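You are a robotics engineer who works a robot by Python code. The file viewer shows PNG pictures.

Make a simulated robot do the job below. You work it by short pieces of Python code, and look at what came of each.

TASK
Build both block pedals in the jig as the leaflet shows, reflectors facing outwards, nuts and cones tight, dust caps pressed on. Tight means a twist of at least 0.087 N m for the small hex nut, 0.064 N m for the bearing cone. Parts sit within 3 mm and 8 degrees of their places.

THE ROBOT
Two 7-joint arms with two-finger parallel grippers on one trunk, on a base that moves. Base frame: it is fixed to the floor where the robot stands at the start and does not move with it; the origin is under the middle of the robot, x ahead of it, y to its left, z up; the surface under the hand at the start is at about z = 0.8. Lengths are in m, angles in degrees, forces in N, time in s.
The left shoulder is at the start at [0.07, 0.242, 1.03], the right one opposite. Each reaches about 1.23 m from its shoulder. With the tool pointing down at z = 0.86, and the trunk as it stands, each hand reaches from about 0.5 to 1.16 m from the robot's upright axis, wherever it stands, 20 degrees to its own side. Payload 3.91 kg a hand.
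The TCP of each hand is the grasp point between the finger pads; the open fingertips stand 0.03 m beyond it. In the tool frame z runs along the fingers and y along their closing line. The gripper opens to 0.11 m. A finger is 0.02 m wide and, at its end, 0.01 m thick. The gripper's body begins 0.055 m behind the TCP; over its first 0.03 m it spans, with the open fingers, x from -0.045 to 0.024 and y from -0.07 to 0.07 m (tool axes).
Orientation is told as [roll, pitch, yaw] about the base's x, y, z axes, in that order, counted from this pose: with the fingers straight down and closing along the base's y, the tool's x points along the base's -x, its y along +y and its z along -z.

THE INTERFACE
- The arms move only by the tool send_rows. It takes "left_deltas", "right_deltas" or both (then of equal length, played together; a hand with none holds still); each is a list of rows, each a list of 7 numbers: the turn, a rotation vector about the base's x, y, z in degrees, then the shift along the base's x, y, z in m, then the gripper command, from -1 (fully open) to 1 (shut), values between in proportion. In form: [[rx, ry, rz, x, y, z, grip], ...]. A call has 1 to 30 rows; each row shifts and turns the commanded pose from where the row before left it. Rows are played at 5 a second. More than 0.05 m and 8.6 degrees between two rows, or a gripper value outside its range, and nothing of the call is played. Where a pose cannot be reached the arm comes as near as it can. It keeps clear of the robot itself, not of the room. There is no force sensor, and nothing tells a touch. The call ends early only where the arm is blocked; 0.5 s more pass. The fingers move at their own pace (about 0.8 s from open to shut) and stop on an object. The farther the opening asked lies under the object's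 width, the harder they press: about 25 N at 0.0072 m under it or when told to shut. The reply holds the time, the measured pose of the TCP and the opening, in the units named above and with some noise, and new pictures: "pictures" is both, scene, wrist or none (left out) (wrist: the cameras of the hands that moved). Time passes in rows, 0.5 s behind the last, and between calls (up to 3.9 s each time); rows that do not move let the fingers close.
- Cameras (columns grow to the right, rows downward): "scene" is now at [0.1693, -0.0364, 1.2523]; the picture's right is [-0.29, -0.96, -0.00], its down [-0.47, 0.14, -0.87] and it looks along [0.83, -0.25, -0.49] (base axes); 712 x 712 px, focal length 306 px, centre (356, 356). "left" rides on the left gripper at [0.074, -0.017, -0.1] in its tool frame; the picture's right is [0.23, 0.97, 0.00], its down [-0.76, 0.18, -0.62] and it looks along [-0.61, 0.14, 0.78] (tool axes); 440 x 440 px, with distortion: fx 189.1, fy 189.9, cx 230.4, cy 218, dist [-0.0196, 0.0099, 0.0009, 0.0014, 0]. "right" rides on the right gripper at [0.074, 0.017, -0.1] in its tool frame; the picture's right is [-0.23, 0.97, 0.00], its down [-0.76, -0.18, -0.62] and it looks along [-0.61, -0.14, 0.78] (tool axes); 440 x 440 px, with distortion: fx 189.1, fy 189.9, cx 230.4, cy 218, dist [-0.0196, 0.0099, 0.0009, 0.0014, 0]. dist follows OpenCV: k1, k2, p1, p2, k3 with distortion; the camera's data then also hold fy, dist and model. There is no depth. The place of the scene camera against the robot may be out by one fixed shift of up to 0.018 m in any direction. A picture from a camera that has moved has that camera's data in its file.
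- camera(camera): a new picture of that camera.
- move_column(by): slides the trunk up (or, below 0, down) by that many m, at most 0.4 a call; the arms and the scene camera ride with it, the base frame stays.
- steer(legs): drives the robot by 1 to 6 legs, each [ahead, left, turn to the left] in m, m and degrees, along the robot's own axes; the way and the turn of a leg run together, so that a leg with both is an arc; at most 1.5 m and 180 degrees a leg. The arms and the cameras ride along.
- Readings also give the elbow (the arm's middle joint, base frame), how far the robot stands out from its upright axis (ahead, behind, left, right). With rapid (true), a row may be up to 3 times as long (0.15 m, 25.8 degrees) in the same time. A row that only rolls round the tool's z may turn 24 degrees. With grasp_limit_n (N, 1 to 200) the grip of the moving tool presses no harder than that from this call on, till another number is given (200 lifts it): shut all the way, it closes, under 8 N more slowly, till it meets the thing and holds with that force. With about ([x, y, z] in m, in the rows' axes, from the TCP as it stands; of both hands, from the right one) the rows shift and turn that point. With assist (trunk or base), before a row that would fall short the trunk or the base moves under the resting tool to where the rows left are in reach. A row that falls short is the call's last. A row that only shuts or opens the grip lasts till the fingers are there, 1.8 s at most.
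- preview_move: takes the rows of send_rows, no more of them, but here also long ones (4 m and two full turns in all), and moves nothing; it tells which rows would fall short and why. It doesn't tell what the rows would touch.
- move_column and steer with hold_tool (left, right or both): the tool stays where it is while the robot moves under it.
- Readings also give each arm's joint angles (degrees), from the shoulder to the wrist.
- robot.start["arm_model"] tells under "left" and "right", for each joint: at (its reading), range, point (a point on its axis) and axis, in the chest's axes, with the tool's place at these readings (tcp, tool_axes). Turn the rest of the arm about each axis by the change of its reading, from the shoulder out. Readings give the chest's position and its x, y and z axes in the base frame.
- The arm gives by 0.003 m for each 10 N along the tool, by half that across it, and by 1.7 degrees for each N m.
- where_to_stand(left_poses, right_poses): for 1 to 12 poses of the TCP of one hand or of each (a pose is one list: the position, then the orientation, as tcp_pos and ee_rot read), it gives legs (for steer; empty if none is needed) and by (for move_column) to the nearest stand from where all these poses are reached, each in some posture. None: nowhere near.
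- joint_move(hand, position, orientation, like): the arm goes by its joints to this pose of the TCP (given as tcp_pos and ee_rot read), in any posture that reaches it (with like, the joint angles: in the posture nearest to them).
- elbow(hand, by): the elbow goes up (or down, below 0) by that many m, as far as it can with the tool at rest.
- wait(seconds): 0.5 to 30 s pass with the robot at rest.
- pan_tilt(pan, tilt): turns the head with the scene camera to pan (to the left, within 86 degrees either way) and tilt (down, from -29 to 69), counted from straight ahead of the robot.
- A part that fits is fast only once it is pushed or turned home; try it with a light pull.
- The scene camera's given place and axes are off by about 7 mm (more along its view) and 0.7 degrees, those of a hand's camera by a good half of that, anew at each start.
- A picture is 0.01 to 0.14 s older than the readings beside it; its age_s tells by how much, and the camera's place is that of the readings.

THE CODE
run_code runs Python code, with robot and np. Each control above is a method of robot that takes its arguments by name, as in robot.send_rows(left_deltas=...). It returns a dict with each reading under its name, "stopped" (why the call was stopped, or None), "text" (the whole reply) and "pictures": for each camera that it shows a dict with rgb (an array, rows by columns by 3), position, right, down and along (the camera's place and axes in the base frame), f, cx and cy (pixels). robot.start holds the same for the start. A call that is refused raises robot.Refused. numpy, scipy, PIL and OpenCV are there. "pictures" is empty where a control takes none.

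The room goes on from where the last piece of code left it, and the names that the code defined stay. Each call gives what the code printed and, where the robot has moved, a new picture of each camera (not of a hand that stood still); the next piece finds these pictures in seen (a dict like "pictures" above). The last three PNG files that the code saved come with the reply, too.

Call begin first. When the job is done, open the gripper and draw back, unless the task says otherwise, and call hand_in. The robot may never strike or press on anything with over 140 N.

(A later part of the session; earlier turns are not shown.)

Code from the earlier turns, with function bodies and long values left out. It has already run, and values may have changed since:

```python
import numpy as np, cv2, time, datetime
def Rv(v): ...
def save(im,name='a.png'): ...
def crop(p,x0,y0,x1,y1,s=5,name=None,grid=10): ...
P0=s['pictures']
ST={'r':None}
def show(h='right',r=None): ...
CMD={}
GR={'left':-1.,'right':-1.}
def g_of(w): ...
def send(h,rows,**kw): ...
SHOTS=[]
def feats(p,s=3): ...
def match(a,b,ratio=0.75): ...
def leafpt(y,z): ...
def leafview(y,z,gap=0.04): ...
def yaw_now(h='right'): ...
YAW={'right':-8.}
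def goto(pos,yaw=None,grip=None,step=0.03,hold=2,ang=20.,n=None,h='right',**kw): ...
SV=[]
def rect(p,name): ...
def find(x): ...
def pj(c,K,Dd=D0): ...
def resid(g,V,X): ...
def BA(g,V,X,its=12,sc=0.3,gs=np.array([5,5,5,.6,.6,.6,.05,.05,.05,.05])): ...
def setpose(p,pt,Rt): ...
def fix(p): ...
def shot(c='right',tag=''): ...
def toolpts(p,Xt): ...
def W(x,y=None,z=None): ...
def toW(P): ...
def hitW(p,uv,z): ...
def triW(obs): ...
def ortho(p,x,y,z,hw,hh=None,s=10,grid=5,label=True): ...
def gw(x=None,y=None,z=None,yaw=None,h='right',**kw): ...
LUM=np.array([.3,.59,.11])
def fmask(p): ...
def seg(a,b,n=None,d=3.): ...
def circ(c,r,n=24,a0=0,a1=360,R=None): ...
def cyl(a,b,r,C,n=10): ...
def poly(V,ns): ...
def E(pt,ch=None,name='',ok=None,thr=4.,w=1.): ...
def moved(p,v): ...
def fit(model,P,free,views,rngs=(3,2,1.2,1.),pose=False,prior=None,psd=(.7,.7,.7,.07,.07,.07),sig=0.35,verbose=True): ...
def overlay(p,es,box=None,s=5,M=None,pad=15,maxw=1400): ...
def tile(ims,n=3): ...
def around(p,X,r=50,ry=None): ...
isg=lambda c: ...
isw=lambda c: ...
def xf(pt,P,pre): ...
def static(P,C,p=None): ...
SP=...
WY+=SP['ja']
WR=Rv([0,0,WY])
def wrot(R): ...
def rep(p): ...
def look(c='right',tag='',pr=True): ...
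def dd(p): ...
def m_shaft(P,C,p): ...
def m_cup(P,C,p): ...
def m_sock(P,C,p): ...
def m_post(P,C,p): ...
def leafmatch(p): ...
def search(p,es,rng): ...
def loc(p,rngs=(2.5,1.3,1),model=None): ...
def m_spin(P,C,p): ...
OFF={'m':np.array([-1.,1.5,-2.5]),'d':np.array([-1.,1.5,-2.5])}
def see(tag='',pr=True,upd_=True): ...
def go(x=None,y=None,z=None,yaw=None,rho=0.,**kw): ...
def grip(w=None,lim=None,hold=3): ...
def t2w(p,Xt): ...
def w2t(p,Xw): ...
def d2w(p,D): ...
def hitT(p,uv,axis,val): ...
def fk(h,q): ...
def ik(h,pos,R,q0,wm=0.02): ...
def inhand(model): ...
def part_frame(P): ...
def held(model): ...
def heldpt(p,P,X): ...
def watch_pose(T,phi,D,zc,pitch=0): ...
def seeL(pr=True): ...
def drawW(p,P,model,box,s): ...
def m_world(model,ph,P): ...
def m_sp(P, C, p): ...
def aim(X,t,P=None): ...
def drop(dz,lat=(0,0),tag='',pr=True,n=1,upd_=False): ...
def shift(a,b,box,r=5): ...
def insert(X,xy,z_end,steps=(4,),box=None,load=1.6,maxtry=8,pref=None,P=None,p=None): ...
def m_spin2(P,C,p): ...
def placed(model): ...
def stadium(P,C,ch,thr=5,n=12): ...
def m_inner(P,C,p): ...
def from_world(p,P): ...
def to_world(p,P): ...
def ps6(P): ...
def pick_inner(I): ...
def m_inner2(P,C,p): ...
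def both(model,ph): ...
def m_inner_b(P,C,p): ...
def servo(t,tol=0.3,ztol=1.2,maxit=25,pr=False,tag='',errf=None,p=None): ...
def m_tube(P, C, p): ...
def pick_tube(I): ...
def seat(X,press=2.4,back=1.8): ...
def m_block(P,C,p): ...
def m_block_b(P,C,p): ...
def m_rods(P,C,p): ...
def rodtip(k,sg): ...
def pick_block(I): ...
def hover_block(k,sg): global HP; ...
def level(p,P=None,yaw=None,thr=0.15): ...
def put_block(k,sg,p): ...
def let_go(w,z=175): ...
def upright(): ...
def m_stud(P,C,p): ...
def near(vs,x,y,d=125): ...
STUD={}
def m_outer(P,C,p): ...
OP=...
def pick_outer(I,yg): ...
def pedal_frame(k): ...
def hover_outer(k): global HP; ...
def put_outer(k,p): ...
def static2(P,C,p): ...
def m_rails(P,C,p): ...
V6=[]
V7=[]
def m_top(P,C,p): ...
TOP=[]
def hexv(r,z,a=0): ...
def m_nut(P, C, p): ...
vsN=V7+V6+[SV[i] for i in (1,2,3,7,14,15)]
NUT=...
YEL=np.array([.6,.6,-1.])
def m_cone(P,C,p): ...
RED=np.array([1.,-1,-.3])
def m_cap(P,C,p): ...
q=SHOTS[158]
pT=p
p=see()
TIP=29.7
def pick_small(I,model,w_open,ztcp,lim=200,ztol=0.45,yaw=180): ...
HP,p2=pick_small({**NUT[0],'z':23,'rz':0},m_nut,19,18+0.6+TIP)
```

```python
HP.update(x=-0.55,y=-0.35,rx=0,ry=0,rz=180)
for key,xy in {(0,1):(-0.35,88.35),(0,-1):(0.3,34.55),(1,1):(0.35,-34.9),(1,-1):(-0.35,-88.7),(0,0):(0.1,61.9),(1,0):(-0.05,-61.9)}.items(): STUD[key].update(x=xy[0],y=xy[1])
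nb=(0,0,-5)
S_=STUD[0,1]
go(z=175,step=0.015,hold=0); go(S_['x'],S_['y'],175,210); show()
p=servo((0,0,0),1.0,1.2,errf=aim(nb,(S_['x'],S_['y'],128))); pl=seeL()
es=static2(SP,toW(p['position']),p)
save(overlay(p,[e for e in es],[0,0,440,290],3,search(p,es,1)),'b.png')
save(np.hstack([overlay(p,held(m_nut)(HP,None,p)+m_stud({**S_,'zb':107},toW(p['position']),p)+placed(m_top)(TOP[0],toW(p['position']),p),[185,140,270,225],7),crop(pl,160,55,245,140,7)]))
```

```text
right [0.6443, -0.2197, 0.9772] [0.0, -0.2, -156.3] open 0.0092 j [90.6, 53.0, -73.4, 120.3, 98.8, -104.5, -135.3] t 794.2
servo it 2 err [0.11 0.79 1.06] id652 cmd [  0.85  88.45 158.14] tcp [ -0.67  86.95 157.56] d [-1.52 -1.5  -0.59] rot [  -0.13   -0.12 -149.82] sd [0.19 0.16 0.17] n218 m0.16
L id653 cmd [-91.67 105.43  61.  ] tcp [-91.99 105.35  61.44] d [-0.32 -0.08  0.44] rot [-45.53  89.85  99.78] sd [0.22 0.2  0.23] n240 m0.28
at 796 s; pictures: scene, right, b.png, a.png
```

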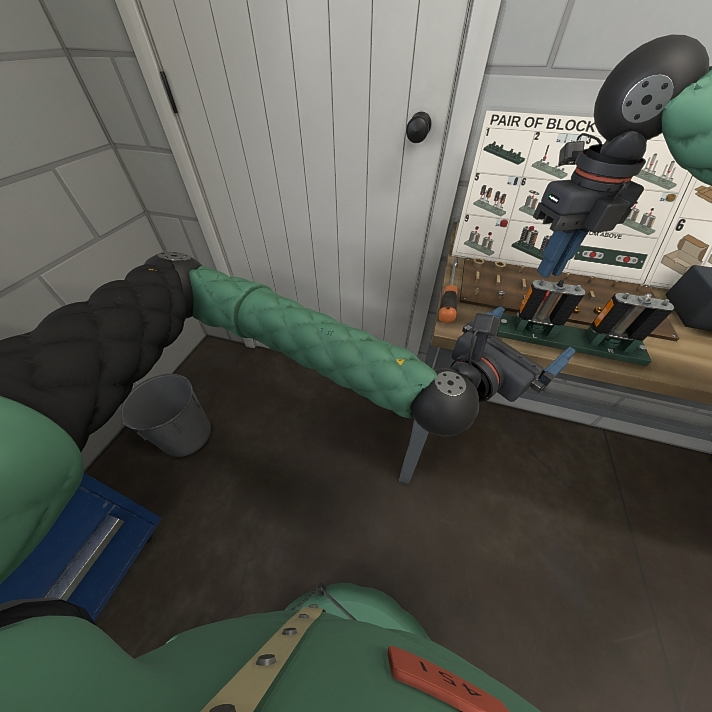

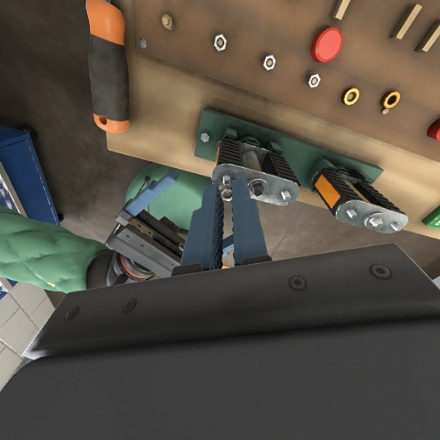

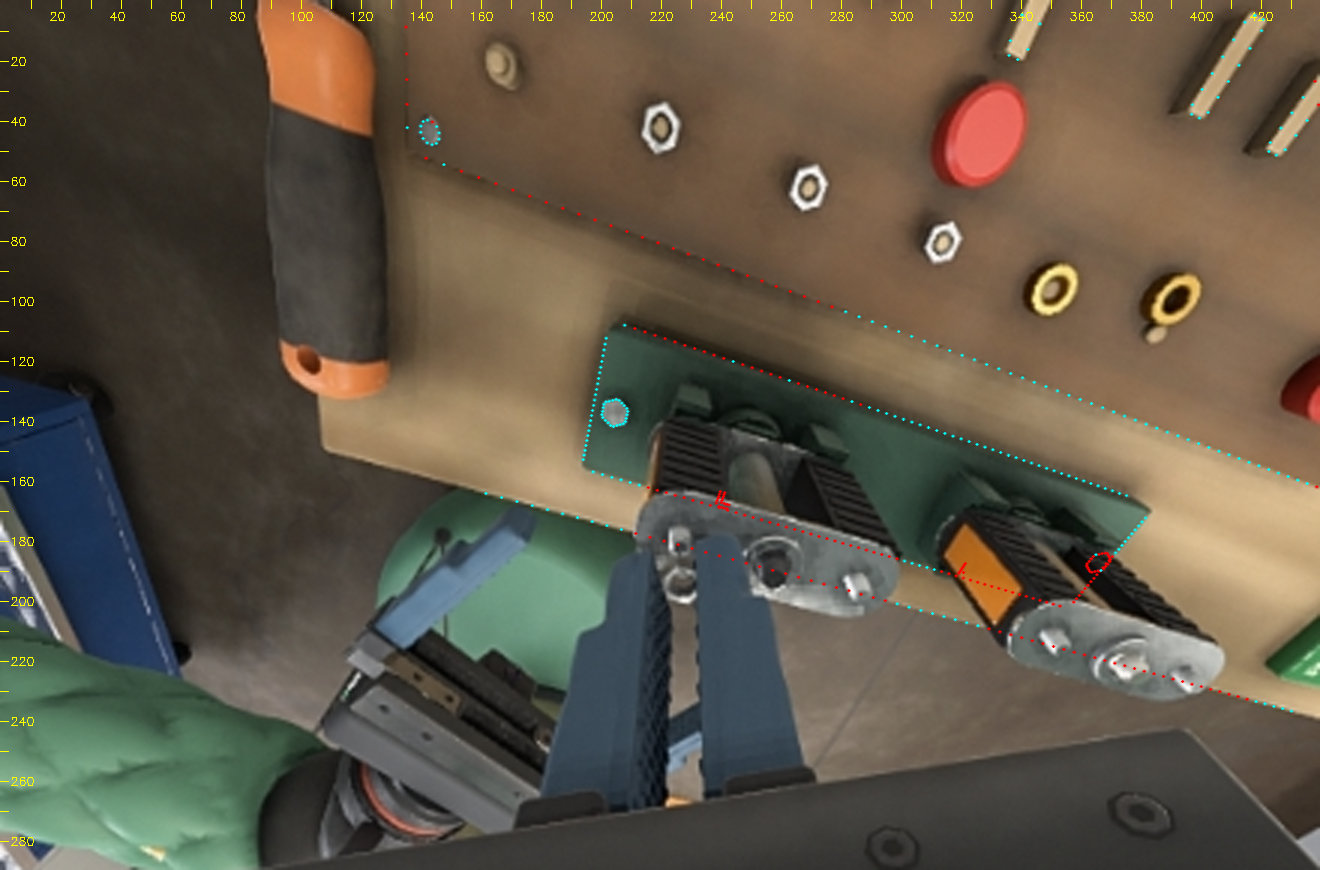

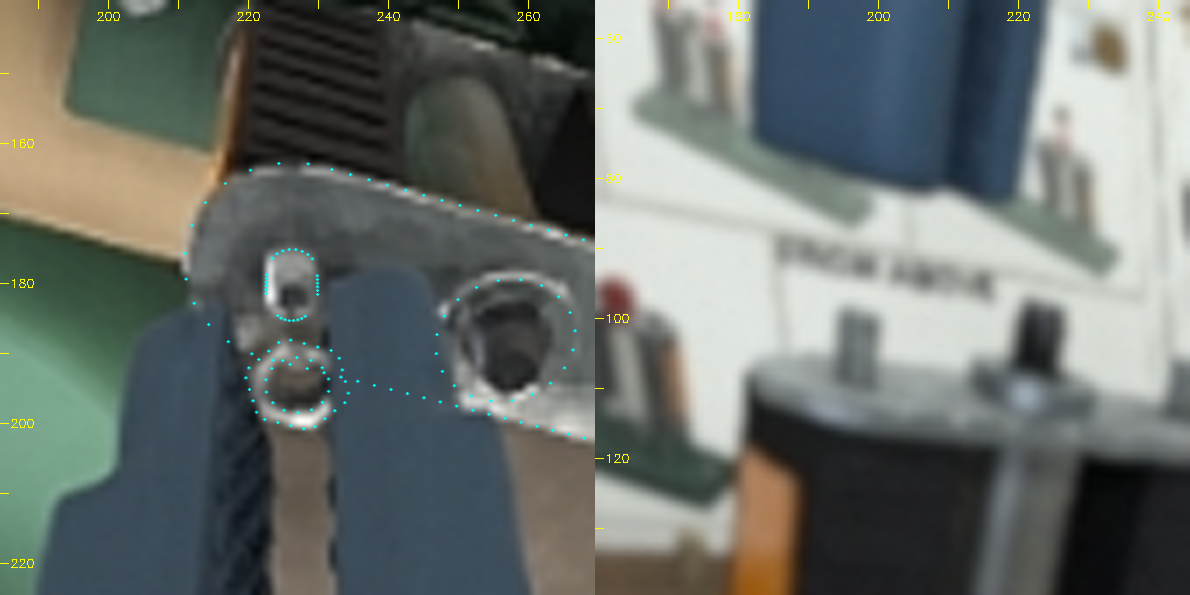

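```python
def set_on(X,xy,ztop,zmin,dz=1.6,load=1.3,p=None):
    p=servo((0,0,0),0.3,0.8,errf=aim(X,(xy[0],xy[1],ztop+1.7)),p=p); base=OFF['m'][2]; first=True
    while True:
        c=heldpt(p,HP,X); lag=dd(p)[2]-base; print('   at',np.round(c,2),'lag %.2f'%lag,'open',ST['r']['right_opening'])
        if (lag>load and c[2]<ztop+1) or c[2]<zmin: return p
        p=drop(3.2 if first else dz,np.clip((np.array(xy)-c[:2])*.5,-.5,.5),pr=False); first=False
p=set_on(nb,(S_['x'],S_['y']),114.4,109,p=p); pl=seeL(False)
save(np.hstack([crop(p,185,140,270,225,7),crop(pl,160,55,245,140,7)]))
```

```text
servo it 15 err [-0.13  0.   -0.16] id668 cmd [  1.27  88.91 148.85] tcp [ -0.4   87.75 146.88] d [-1.67 -1.16 -1.98] rot [  -0.14   -0.16 -149.81] sd [0.17 0.15 0.16] n204 m0.18
   at [ -0.22  88.35 116.26] lag -0.02 open 0.0092
   at [ -0.41  88.06 113.54] lag 0.46 open 0.0092
   at [ -0.81  89.02 111.8 ] lag 0.32 open 0.0092
   at [ -0.64  87.97 109.85] lag -0.03 open 0.0092
   at [ -0.76  88.48 109.7 ] lag 1.42 open 0.0092
at 808 s; pictures: scene, right, left, a.png
```

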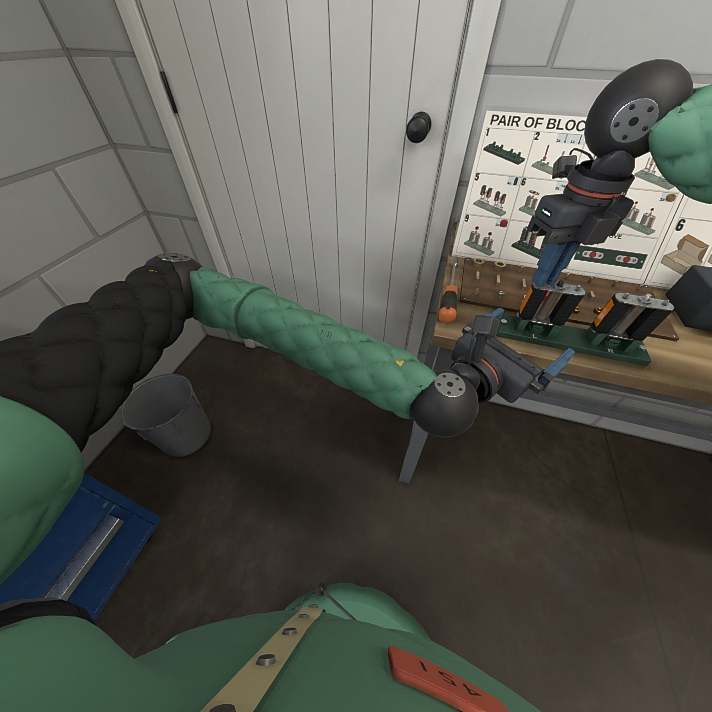

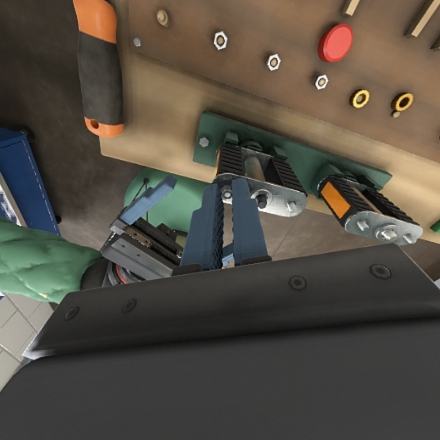

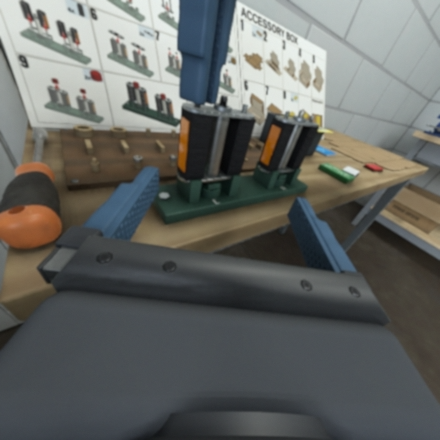

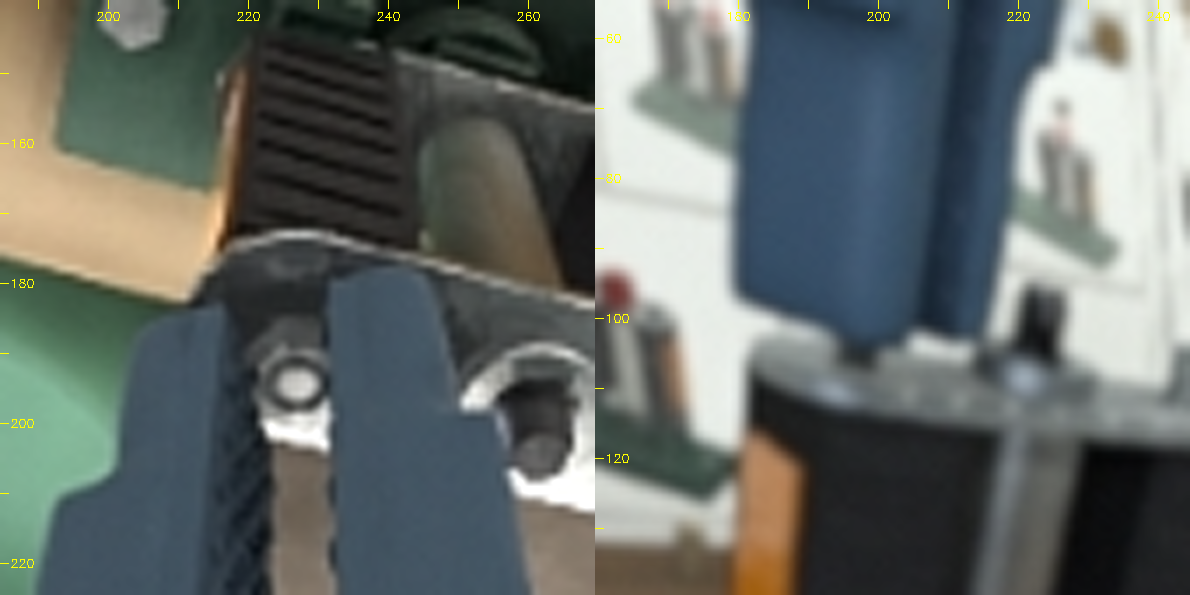

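```python
def turn(p,X,xy,deg,step=15,pre=1.0,stop_open=0.45,ims=None,base=None,pr=True):
    base=OFF['m'].copy() if base is None else base; o=base.copy(); w0=ST['r']['right_opening']*1000; done=0; log=[]
    while done<abs(deg)-1e-6:
        a=min(step,abs(deg)-done); sgn=-np.sign(deg)   # deg>0: clockwise
        c=heldpt(p,HP,X); off=c-toW(p['tp']); offn=Rv([0,0,sgn*a])@off
        o[:2]=np.clip(o[:2]+0.3*(dd(p)[:2]-o[:2]),base[:2]-1.2,base[:2]+1.2)
        tgt=np.r_[np.array(xy)-offn[:2]-o[:2],toW(p['tp'])[2]-base[2]-pre]; dv=tgt-toW(CMD['right'][0]); dv[2]=np.clip(dv[2],-1,1)
        n=int(np.ceil(a/7.6)); g=GR['right']
        send('right',[[0,0,sgn*a/n,*(WR@dv/1000/n),g]]*n+[[0]*6+[g]]); YAW['right']+=sgn*a; done+=a
        p=see(pr=False,upd_=False); c=heldpt(p,HP,X); w=ST['r']['right_opening']*1000
        yl=(wrot(p['tR'])[2]-(YAW['right']-WY)+180)%360-180
        log.append((YAW['right']-WY,*c,dd(p)[2]-base[2],w,yl))
        if pr: print('yaw %6.1f at %s lag %5.2f open %.1f yawlag %5.2f rp %s'%(YAW['right']-WY,np.round(c,2),dd(p)[2]-base[2],w,yl,np.round(wrot(p['tR'])[:2],2)))
        if ims is not None: ims.append(crop(p,200,165,255,220,4,grid=0))
        if abs(w-w0)>stop_open or abs(yl)>1.2: print('RESISTS'); return p,True,np.array(log)
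    return p,False,np.array(log)
ims=[]; xy=(S_['x'],S_['y'])
p,tight,lg=turn(p,nb,xy,120,ims=ims); pl=seeL(False)
save(tile(ims,4),'b.png'); save(np.hstack([crop(p,185,140,270,225,7),crop(pl,160,55,245,140,7)]))
```

```text
yaw  195.0 at [ -0.39  88.23 109.53] lag  0.83 open 9.2 yawlag -0.01 rp [-0.32 -0.1 ]
yaw  180.0 at [ -0.2   88.35 109.66] lag  1.13 open 9.2 yawlag -0.12 rp [-0.16 -0.15]
yaw  165.0 at [ -0.33  87.82 110.33] lag  1.67 open 9.2 yawlag  0.12 rp [-0.19 -0.13]
yaw  150.0 at [ -0.9   87.84 110.26] lag  0.93 open 9.2 yawlag -0.09 rp [-0.17 -0.08]
yaw  135.0 at [ -0.85  88.7  109.32] lag  0.06 open 9.2 yawlag  0.14 rp [-0.11  0.21]
yaw  120.0 at [ -0.7   88.17 108.54] lag  0.23 open 9.5 yawlag -0.16 rp [ 0.04 -0.15]
yaw  105.0 at [ -0.65  89.36 107.77] lag  0.22 open 9.5 yawlag  0.09 rp [0.08 0.04]
yaw   90.0 at [ -1.04  88.88 107.53] lag  0.76 open 9.5 yawlag -0.10 rp [ 0.11 -0.23]
at 815 s; pictures: scene, right, left, b.png, a.png
```

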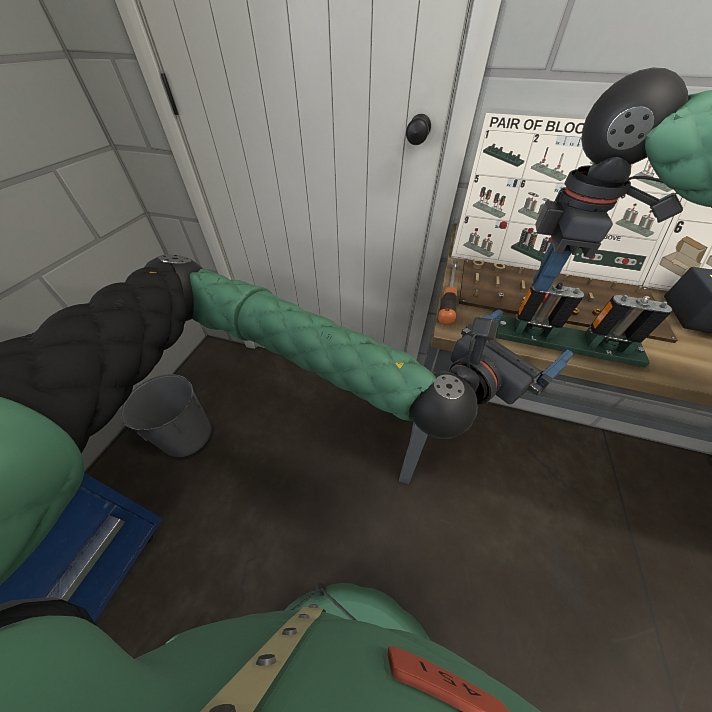

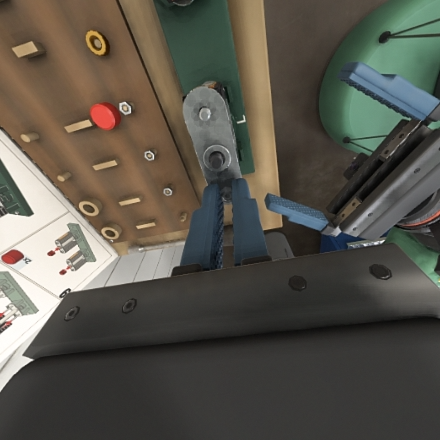

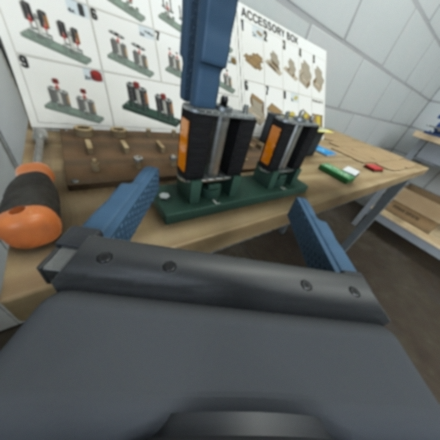

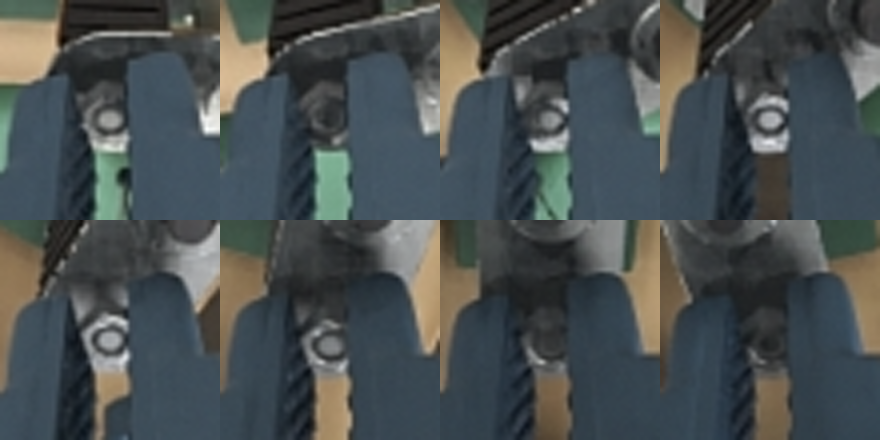

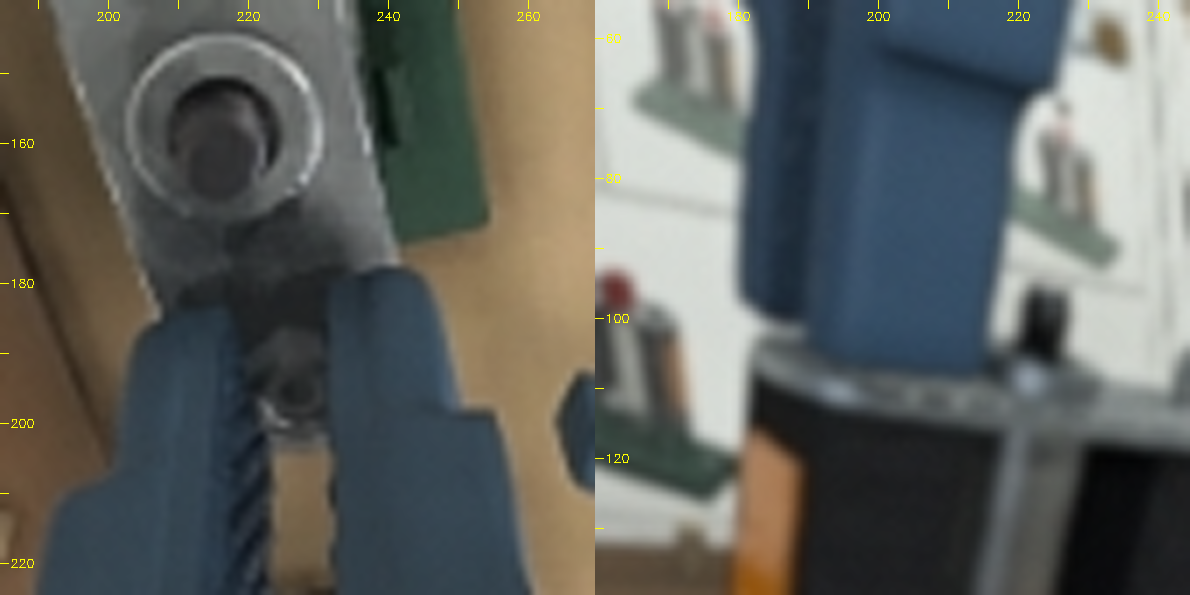

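```python
def enh(c,g=0.6): return (255*np.clip(c/255.,0,1)**g).astype(np.uint8)
rs_=[q for q in SHOTS[652:] if q['cam']=='right']; sel=[rs_[0]]+rs_[-10:-8]+rs_[-8:]
ims=[]
for q in sel:
    c=enh(overlay(q,held(m_nut)(HP,None,q)[1:],[212,178,243,209],11)); cv2.putText(c,'%d z%.1f'%(q['id'],heldpt(q,HP,nb)[2]),(120,335),0,.6,(255,255,255),2); ims.append(c)
save(tile(ims,4))
```

```text
at 815 s; pictures: a.png
```

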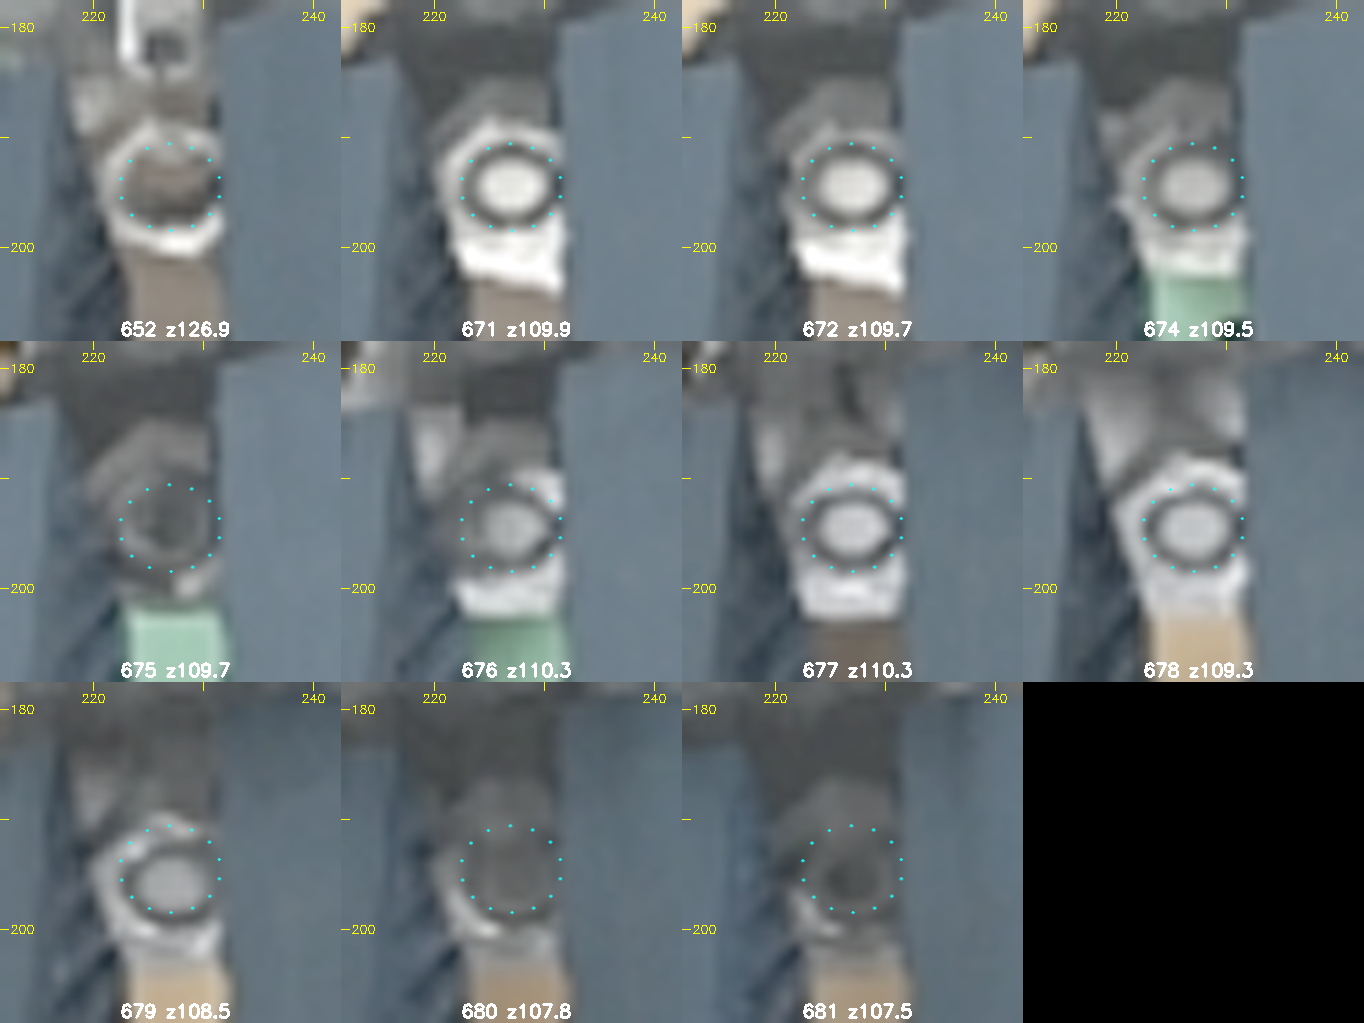

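```python
p=drop(-0.8+0,pr=True); grip(18); pa=see(upd_=False); go(z=150,step=0.004); pb=see(); pl=seeL(False)
def m_nutw(P,C,p):
    X,T_=poly(hexv(P['af']/np.sqrt(3),0),4)
    return [E((X,T_),None,thr=3),E(circ((0,0,0),P['ri'],14),None,thr=3,w=.5)]
save(np.hstack([enh(crop(pa,200,160,255,215,8)),enh(crop(pb,200,155,255,210,8)),crop(pl,175,75,230,130,8)]))
```

```text
id683 cmd [  1.82  90.04 140.14] tcp [ -0.36  89.34 138.87] d [-2.18 -0.7  -1.27] rot [ 0.19 -0.25 89.96] sd [0.11 0.14 0.15] n281 m0.08
opening 18.3
id684 cmd [  1.82  90.04 140.14] tcp [ -0.71  89.43 139.05] d [-2.53 -0.6  -1.09] rot [ 0.03  0.17 89.97] sd [0.12 0.14 0.15] n270 m0.08
id685 cmd [  1.82  90.04 151.96] tcp [ -0.75  87.86 150.68] d [-2.57 -2.18 -1.27] rot [ 0.03  0.11 89.97] sd [0.12 0.15 0.16] n284 m0.08
at 818 s; pictures: scene, right, a.png
```

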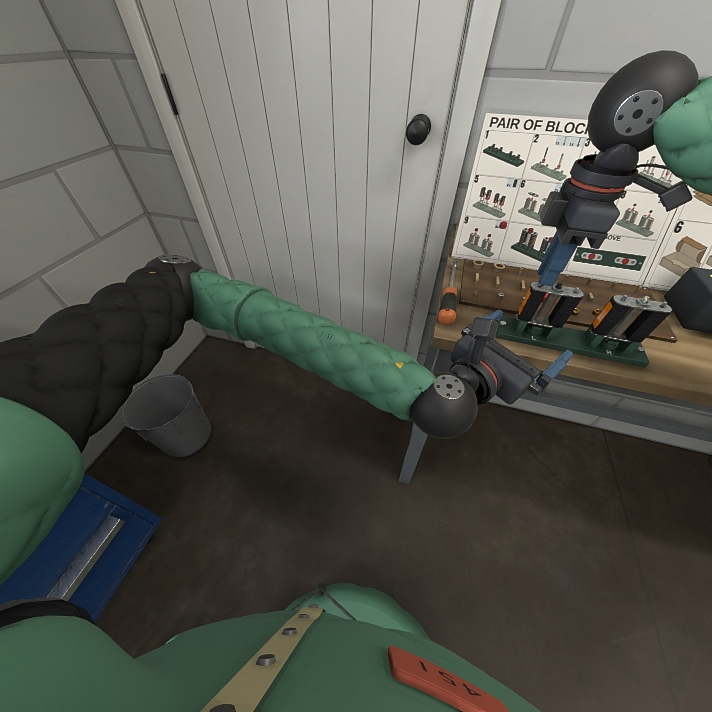

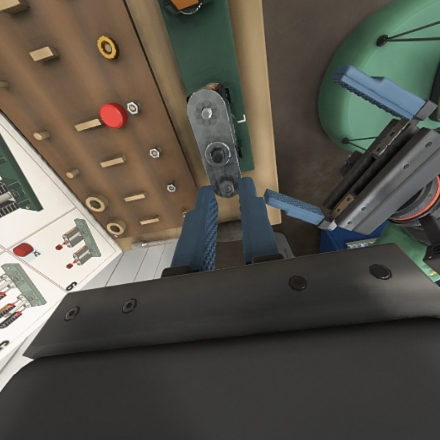

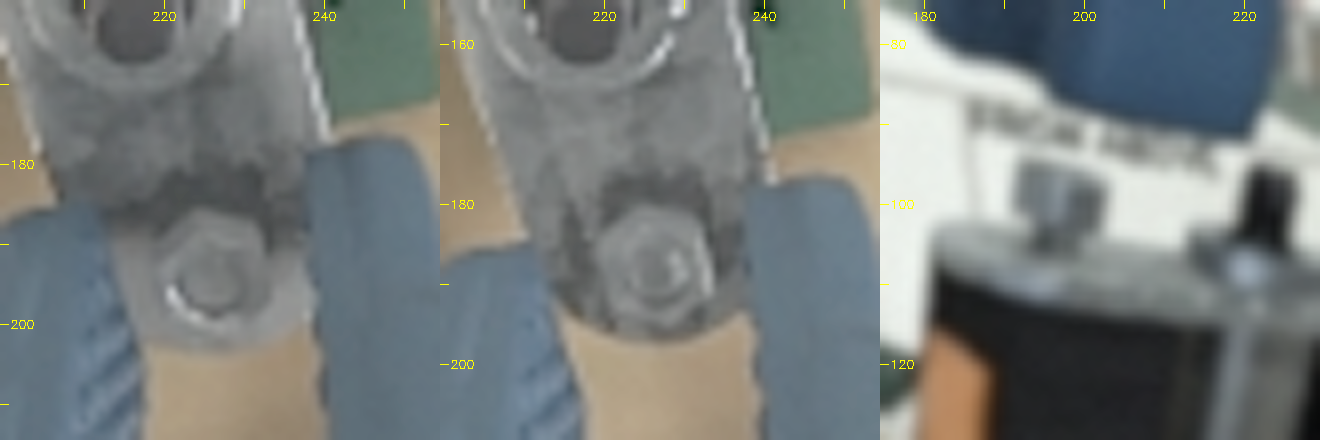

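```python
import inspect
names=[n for n,v in list(globals().items()) if callable(v) and getattr(v,'__module__',None) in (None,'__main__',globals().get('__name__')) and not n.startswith('_')]
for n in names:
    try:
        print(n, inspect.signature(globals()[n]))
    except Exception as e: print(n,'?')
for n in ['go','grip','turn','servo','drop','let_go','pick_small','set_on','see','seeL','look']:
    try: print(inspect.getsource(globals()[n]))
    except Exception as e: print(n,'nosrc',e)
print(CMD, OFF, HP, YAW)
```

```text
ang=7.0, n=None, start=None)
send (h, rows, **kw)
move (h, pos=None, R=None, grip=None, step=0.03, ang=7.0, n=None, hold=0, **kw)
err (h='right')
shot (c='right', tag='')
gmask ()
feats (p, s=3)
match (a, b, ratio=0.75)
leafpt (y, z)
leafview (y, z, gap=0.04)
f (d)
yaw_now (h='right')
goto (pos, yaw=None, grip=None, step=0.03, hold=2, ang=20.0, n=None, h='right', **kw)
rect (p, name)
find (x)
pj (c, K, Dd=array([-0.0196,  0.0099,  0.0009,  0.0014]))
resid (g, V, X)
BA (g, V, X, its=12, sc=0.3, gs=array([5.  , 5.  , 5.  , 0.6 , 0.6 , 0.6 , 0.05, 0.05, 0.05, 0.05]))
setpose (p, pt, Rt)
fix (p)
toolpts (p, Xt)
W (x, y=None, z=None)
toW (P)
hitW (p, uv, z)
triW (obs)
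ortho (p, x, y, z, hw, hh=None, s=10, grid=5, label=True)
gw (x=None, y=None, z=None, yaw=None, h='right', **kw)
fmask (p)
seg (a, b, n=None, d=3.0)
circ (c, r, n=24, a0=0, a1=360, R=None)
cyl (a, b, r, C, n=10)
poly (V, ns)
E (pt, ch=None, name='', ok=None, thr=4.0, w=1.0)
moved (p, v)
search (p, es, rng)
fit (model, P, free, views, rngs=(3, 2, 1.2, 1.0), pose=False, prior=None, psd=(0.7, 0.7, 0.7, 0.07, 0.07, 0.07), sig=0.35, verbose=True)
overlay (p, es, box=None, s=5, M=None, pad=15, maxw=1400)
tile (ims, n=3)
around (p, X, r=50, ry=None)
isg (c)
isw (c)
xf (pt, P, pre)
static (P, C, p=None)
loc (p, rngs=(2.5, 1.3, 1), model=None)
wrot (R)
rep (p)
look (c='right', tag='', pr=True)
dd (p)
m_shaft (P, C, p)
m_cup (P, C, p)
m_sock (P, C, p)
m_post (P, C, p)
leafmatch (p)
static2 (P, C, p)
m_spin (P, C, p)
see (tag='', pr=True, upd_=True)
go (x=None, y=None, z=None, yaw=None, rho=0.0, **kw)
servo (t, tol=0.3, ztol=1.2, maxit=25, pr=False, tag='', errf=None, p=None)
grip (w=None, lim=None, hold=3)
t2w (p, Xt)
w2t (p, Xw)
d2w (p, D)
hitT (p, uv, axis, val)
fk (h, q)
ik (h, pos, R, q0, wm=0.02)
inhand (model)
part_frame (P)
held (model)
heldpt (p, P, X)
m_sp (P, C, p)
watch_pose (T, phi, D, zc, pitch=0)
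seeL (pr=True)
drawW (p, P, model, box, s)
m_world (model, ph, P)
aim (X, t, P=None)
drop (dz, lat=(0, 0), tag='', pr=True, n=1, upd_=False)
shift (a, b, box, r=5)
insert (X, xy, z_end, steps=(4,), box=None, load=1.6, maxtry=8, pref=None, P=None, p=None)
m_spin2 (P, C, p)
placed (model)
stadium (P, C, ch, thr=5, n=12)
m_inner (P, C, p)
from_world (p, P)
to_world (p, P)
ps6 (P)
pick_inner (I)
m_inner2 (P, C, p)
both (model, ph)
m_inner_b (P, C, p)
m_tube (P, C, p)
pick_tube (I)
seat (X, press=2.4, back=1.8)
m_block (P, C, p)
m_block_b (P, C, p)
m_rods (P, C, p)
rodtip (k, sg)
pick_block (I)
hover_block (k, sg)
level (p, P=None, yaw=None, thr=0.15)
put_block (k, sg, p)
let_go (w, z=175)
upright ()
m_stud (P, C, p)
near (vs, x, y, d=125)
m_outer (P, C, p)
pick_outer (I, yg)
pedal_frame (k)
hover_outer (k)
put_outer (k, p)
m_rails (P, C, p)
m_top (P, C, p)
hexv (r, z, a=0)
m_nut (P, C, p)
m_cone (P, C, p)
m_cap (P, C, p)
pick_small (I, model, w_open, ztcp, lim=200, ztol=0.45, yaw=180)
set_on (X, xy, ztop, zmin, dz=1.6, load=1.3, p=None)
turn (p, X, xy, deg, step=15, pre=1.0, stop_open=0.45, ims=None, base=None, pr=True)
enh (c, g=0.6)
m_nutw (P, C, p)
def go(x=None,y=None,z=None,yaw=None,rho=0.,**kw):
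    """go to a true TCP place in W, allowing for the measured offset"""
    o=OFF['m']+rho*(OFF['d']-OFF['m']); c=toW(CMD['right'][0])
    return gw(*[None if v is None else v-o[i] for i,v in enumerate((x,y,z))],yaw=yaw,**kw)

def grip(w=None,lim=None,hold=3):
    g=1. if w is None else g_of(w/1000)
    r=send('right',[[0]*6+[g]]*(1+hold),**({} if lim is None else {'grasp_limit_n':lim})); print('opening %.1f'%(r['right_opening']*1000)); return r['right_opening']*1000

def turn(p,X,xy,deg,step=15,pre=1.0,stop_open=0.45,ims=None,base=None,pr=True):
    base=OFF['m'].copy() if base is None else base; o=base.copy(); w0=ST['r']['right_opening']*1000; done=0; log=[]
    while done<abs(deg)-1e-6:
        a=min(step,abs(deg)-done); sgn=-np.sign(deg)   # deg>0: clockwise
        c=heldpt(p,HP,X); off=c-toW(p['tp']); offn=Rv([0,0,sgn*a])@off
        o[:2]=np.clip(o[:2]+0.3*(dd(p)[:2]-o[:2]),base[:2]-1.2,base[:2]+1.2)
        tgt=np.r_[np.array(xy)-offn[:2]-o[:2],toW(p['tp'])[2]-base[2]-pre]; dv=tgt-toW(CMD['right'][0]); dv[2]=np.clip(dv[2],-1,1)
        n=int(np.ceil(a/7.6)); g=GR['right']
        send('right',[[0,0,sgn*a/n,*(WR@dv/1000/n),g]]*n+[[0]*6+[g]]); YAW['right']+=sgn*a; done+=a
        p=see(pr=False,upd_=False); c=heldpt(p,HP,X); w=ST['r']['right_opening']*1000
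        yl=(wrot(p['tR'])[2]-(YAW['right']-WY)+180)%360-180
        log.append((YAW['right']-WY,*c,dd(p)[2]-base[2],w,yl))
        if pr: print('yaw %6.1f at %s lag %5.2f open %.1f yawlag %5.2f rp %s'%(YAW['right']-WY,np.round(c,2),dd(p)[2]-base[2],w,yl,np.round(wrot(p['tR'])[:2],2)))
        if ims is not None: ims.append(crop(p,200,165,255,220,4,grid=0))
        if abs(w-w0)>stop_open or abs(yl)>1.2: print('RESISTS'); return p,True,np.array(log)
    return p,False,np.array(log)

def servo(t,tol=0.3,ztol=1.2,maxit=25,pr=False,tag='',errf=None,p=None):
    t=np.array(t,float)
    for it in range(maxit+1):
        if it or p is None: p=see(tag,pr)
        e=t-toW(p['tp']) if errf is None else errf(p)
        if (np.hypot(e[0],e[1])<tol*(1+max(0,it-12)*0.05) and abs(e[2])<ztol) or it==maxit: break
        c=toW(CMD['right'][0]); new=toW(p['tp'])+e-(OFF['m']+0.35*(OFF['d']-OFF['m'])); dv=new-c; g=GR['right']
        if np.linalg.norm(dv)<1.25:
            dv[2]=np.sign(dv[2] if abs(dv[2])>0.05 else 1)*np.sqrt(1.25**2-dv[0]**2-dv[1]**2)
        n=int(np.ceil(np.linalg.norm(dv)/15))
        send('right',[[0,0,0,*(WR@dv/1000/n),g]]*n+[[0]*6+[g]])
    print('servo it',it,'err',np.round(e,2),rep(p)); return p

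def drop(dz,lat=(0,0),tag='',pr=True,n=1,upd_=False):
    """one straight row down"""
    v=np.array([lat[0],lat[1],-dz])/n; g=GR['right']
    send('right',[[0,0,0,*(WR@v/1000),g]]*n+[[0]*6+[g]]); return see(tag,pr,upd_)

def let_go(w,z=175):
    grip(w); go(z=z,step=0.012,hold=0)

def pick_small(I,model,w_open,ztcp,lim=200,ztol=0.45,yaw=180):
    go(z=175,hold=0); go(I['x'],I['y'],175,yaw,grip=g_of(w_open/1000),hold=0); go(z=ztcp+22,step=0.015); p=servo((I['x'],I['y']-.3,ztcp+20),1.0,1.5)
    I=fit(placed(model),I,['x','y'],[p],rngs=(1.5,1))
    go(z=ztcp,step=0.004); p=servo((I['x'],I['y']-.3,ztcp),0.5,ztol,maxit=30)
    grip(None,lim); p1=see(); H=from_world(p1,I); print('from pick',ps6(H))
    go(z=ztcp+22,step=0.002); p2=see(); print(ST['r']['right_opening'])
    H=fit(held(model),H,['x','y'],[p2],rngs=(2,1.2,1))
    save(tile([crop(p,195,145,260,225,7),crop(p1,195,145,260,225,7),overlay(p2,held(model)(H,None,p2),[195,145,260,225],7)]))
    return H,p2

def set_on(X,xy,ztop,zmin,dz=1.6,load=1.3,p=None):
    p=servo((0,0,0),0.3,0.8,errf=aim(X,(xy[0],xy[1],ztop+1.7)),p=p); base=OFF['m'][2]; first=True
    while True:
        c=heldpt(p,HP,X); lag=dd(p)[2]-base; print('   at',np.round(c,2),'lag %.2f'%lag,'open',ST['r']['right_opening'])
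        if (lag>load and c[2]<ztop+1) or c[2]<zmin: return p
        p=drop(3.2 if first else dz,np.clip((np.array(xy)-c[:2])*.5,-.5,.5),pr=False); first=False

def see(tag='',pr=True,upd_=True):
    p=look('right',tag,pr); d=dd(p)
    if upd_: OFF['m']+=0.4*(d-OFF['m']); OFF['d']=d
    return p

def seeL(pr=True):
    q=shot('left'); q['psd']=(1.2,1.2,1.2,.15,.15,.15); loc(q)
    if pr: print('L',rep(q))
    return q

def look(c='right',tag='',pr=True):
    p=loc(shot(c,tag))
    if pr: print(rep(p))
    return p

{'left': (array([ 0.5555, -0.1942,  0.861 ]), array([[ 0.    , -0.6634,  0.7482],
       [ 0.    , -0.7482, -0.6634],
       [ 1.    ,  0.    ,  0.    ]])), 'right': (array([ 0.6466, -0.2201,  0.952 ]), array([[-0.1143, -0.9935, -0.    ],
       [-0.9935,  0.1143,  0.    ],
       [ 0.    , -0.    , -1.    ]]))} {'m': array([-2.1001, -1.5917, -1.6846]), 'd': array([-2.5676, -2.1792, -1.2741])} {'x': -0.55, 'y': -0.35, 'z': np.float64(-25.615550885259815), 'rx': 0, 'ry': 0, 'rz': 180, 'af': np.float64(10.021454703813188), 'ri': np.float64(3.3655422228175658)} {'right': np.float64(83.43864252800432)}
at 818 s; pictures: none, as the robot has not moved
```

```python
p=see(); q=seeL()
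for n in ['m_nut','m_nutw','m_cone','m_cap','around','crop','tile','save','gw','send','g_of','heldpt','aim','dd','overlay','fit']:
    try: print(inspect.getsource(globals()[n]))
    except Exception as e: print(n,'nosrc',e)
save(tile([crop(p,150,110,300,260,5),around(q,W(-0.35,88.35,110),35)],2))
```

```text
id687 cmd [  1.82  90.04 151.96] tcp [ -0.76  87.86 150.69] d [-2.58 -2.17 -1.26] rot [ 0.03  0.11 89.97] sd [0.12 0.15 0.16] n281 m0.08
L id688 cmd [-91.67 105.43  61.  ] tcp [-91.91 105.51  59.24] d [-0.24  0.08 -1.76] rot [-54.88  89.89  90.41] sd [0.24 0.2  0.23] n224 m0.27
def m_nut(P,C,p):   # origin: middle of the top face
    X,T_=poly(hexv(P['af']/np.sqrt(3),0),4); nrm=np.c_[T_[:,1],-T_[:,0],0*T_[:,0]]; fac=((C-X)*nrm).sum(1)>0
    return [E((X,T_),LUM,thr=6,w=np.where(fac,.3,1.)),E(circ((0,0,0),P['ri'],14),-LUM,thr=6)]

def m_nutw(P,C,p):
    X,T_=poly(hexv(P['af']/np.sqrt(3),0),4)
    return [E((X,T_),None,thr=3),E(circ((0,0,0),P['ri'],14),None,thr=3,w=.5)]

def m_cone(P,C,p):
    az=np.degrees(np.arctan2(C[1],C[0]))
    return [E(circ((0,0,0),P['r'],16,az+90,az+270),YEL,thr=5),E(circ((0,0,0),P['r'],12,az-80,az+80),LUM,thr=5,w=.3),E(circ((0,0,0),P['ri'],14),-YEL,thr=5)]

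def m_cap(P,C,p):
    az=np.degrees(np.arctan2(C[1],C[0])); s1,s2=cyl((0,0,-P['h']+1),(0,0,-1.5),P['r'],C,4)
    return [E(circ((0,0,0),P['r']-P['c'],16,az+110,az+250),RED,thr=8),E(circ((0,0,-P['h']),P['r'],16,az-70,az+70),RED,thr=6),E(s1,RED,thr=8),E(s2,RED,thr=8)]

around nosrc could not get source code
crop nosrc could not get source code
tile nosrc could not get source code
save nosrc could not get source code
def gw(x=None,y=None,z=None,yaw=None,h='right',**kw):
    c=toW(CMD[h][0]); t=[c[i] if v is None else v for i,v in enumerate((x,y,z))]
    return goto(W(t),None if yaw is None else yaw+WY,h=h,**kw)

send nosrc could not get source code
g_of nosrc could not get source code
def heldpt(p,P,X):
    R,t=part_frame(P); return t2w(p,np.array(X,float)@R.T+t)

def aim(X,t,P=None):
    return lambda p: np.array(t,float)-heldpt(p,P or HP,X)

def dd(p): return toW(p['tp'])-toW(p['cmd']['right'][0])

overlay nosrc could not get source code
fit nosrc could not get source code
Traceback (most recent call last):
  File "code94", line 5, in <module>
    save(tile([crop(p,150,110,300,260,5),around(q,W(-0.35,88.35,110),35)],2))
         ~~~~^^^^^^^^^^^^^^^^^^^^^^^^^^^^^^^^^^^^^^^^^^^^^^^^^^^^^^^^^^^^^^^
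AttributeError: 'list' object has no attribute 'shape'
at 818 s; pictures: none, as the robot has not moved
```

```python
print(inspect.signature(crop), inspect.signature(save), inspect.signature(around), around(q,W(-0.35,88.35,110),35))
def cropb(p,b,s=6,**k): return crop(p,*[int(v) for v in b],s,**k)
save(tile([crop(p,150,110,300,260,5),enh(cropb(q,around(q,W(-0.35,88.35,110),35),10,grid=0))],2))
```

```text
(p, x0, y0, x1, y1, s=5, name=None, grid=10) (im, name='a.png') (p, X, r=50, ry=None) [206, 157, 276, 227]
at 818 s; pictures: a.png
```

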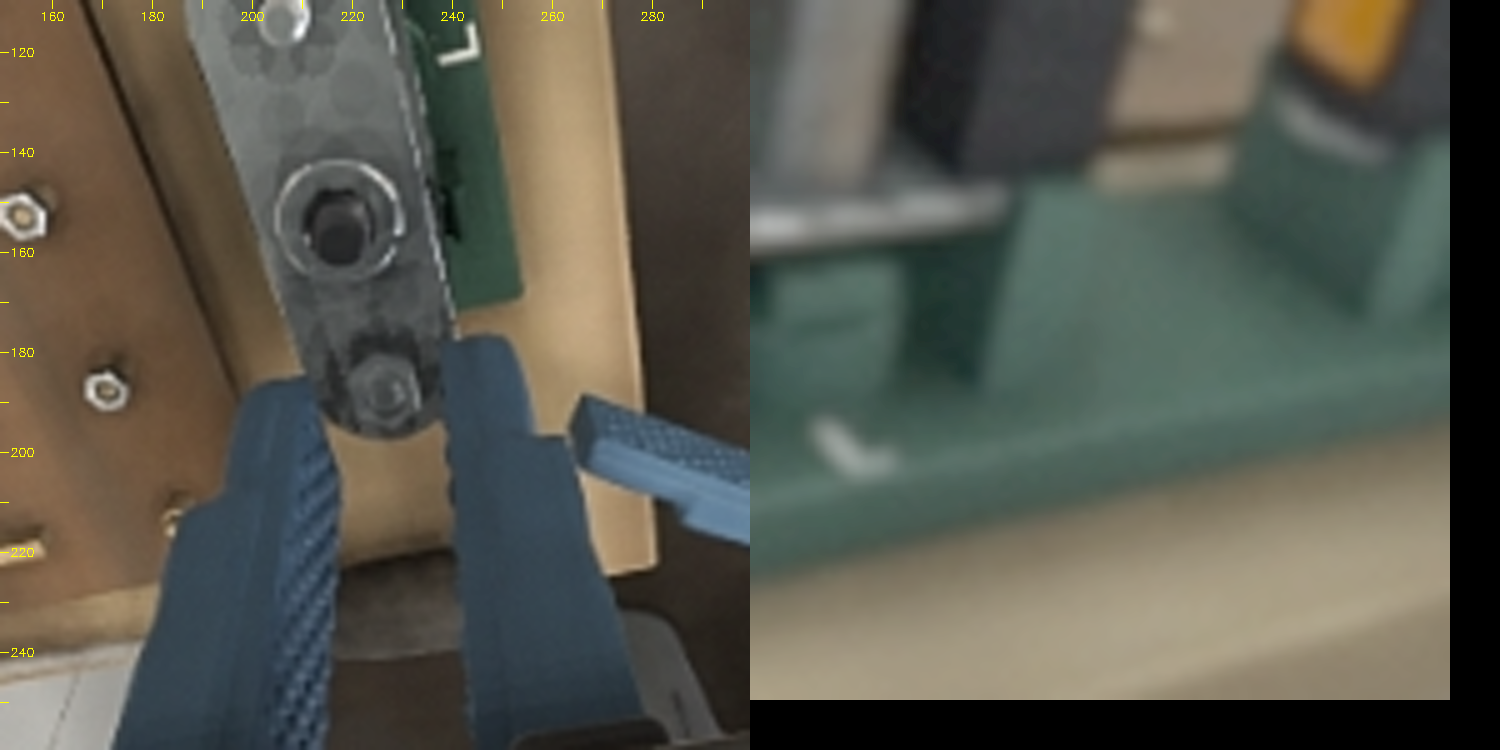

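```python
save(tile([cropb(q,[0,0,440,440],2),enh(cropb(q,around(q,(-0.35,88.35,110),35),12,grid=0))],2))
```

```text
at 818 s; pictures: a.png
```

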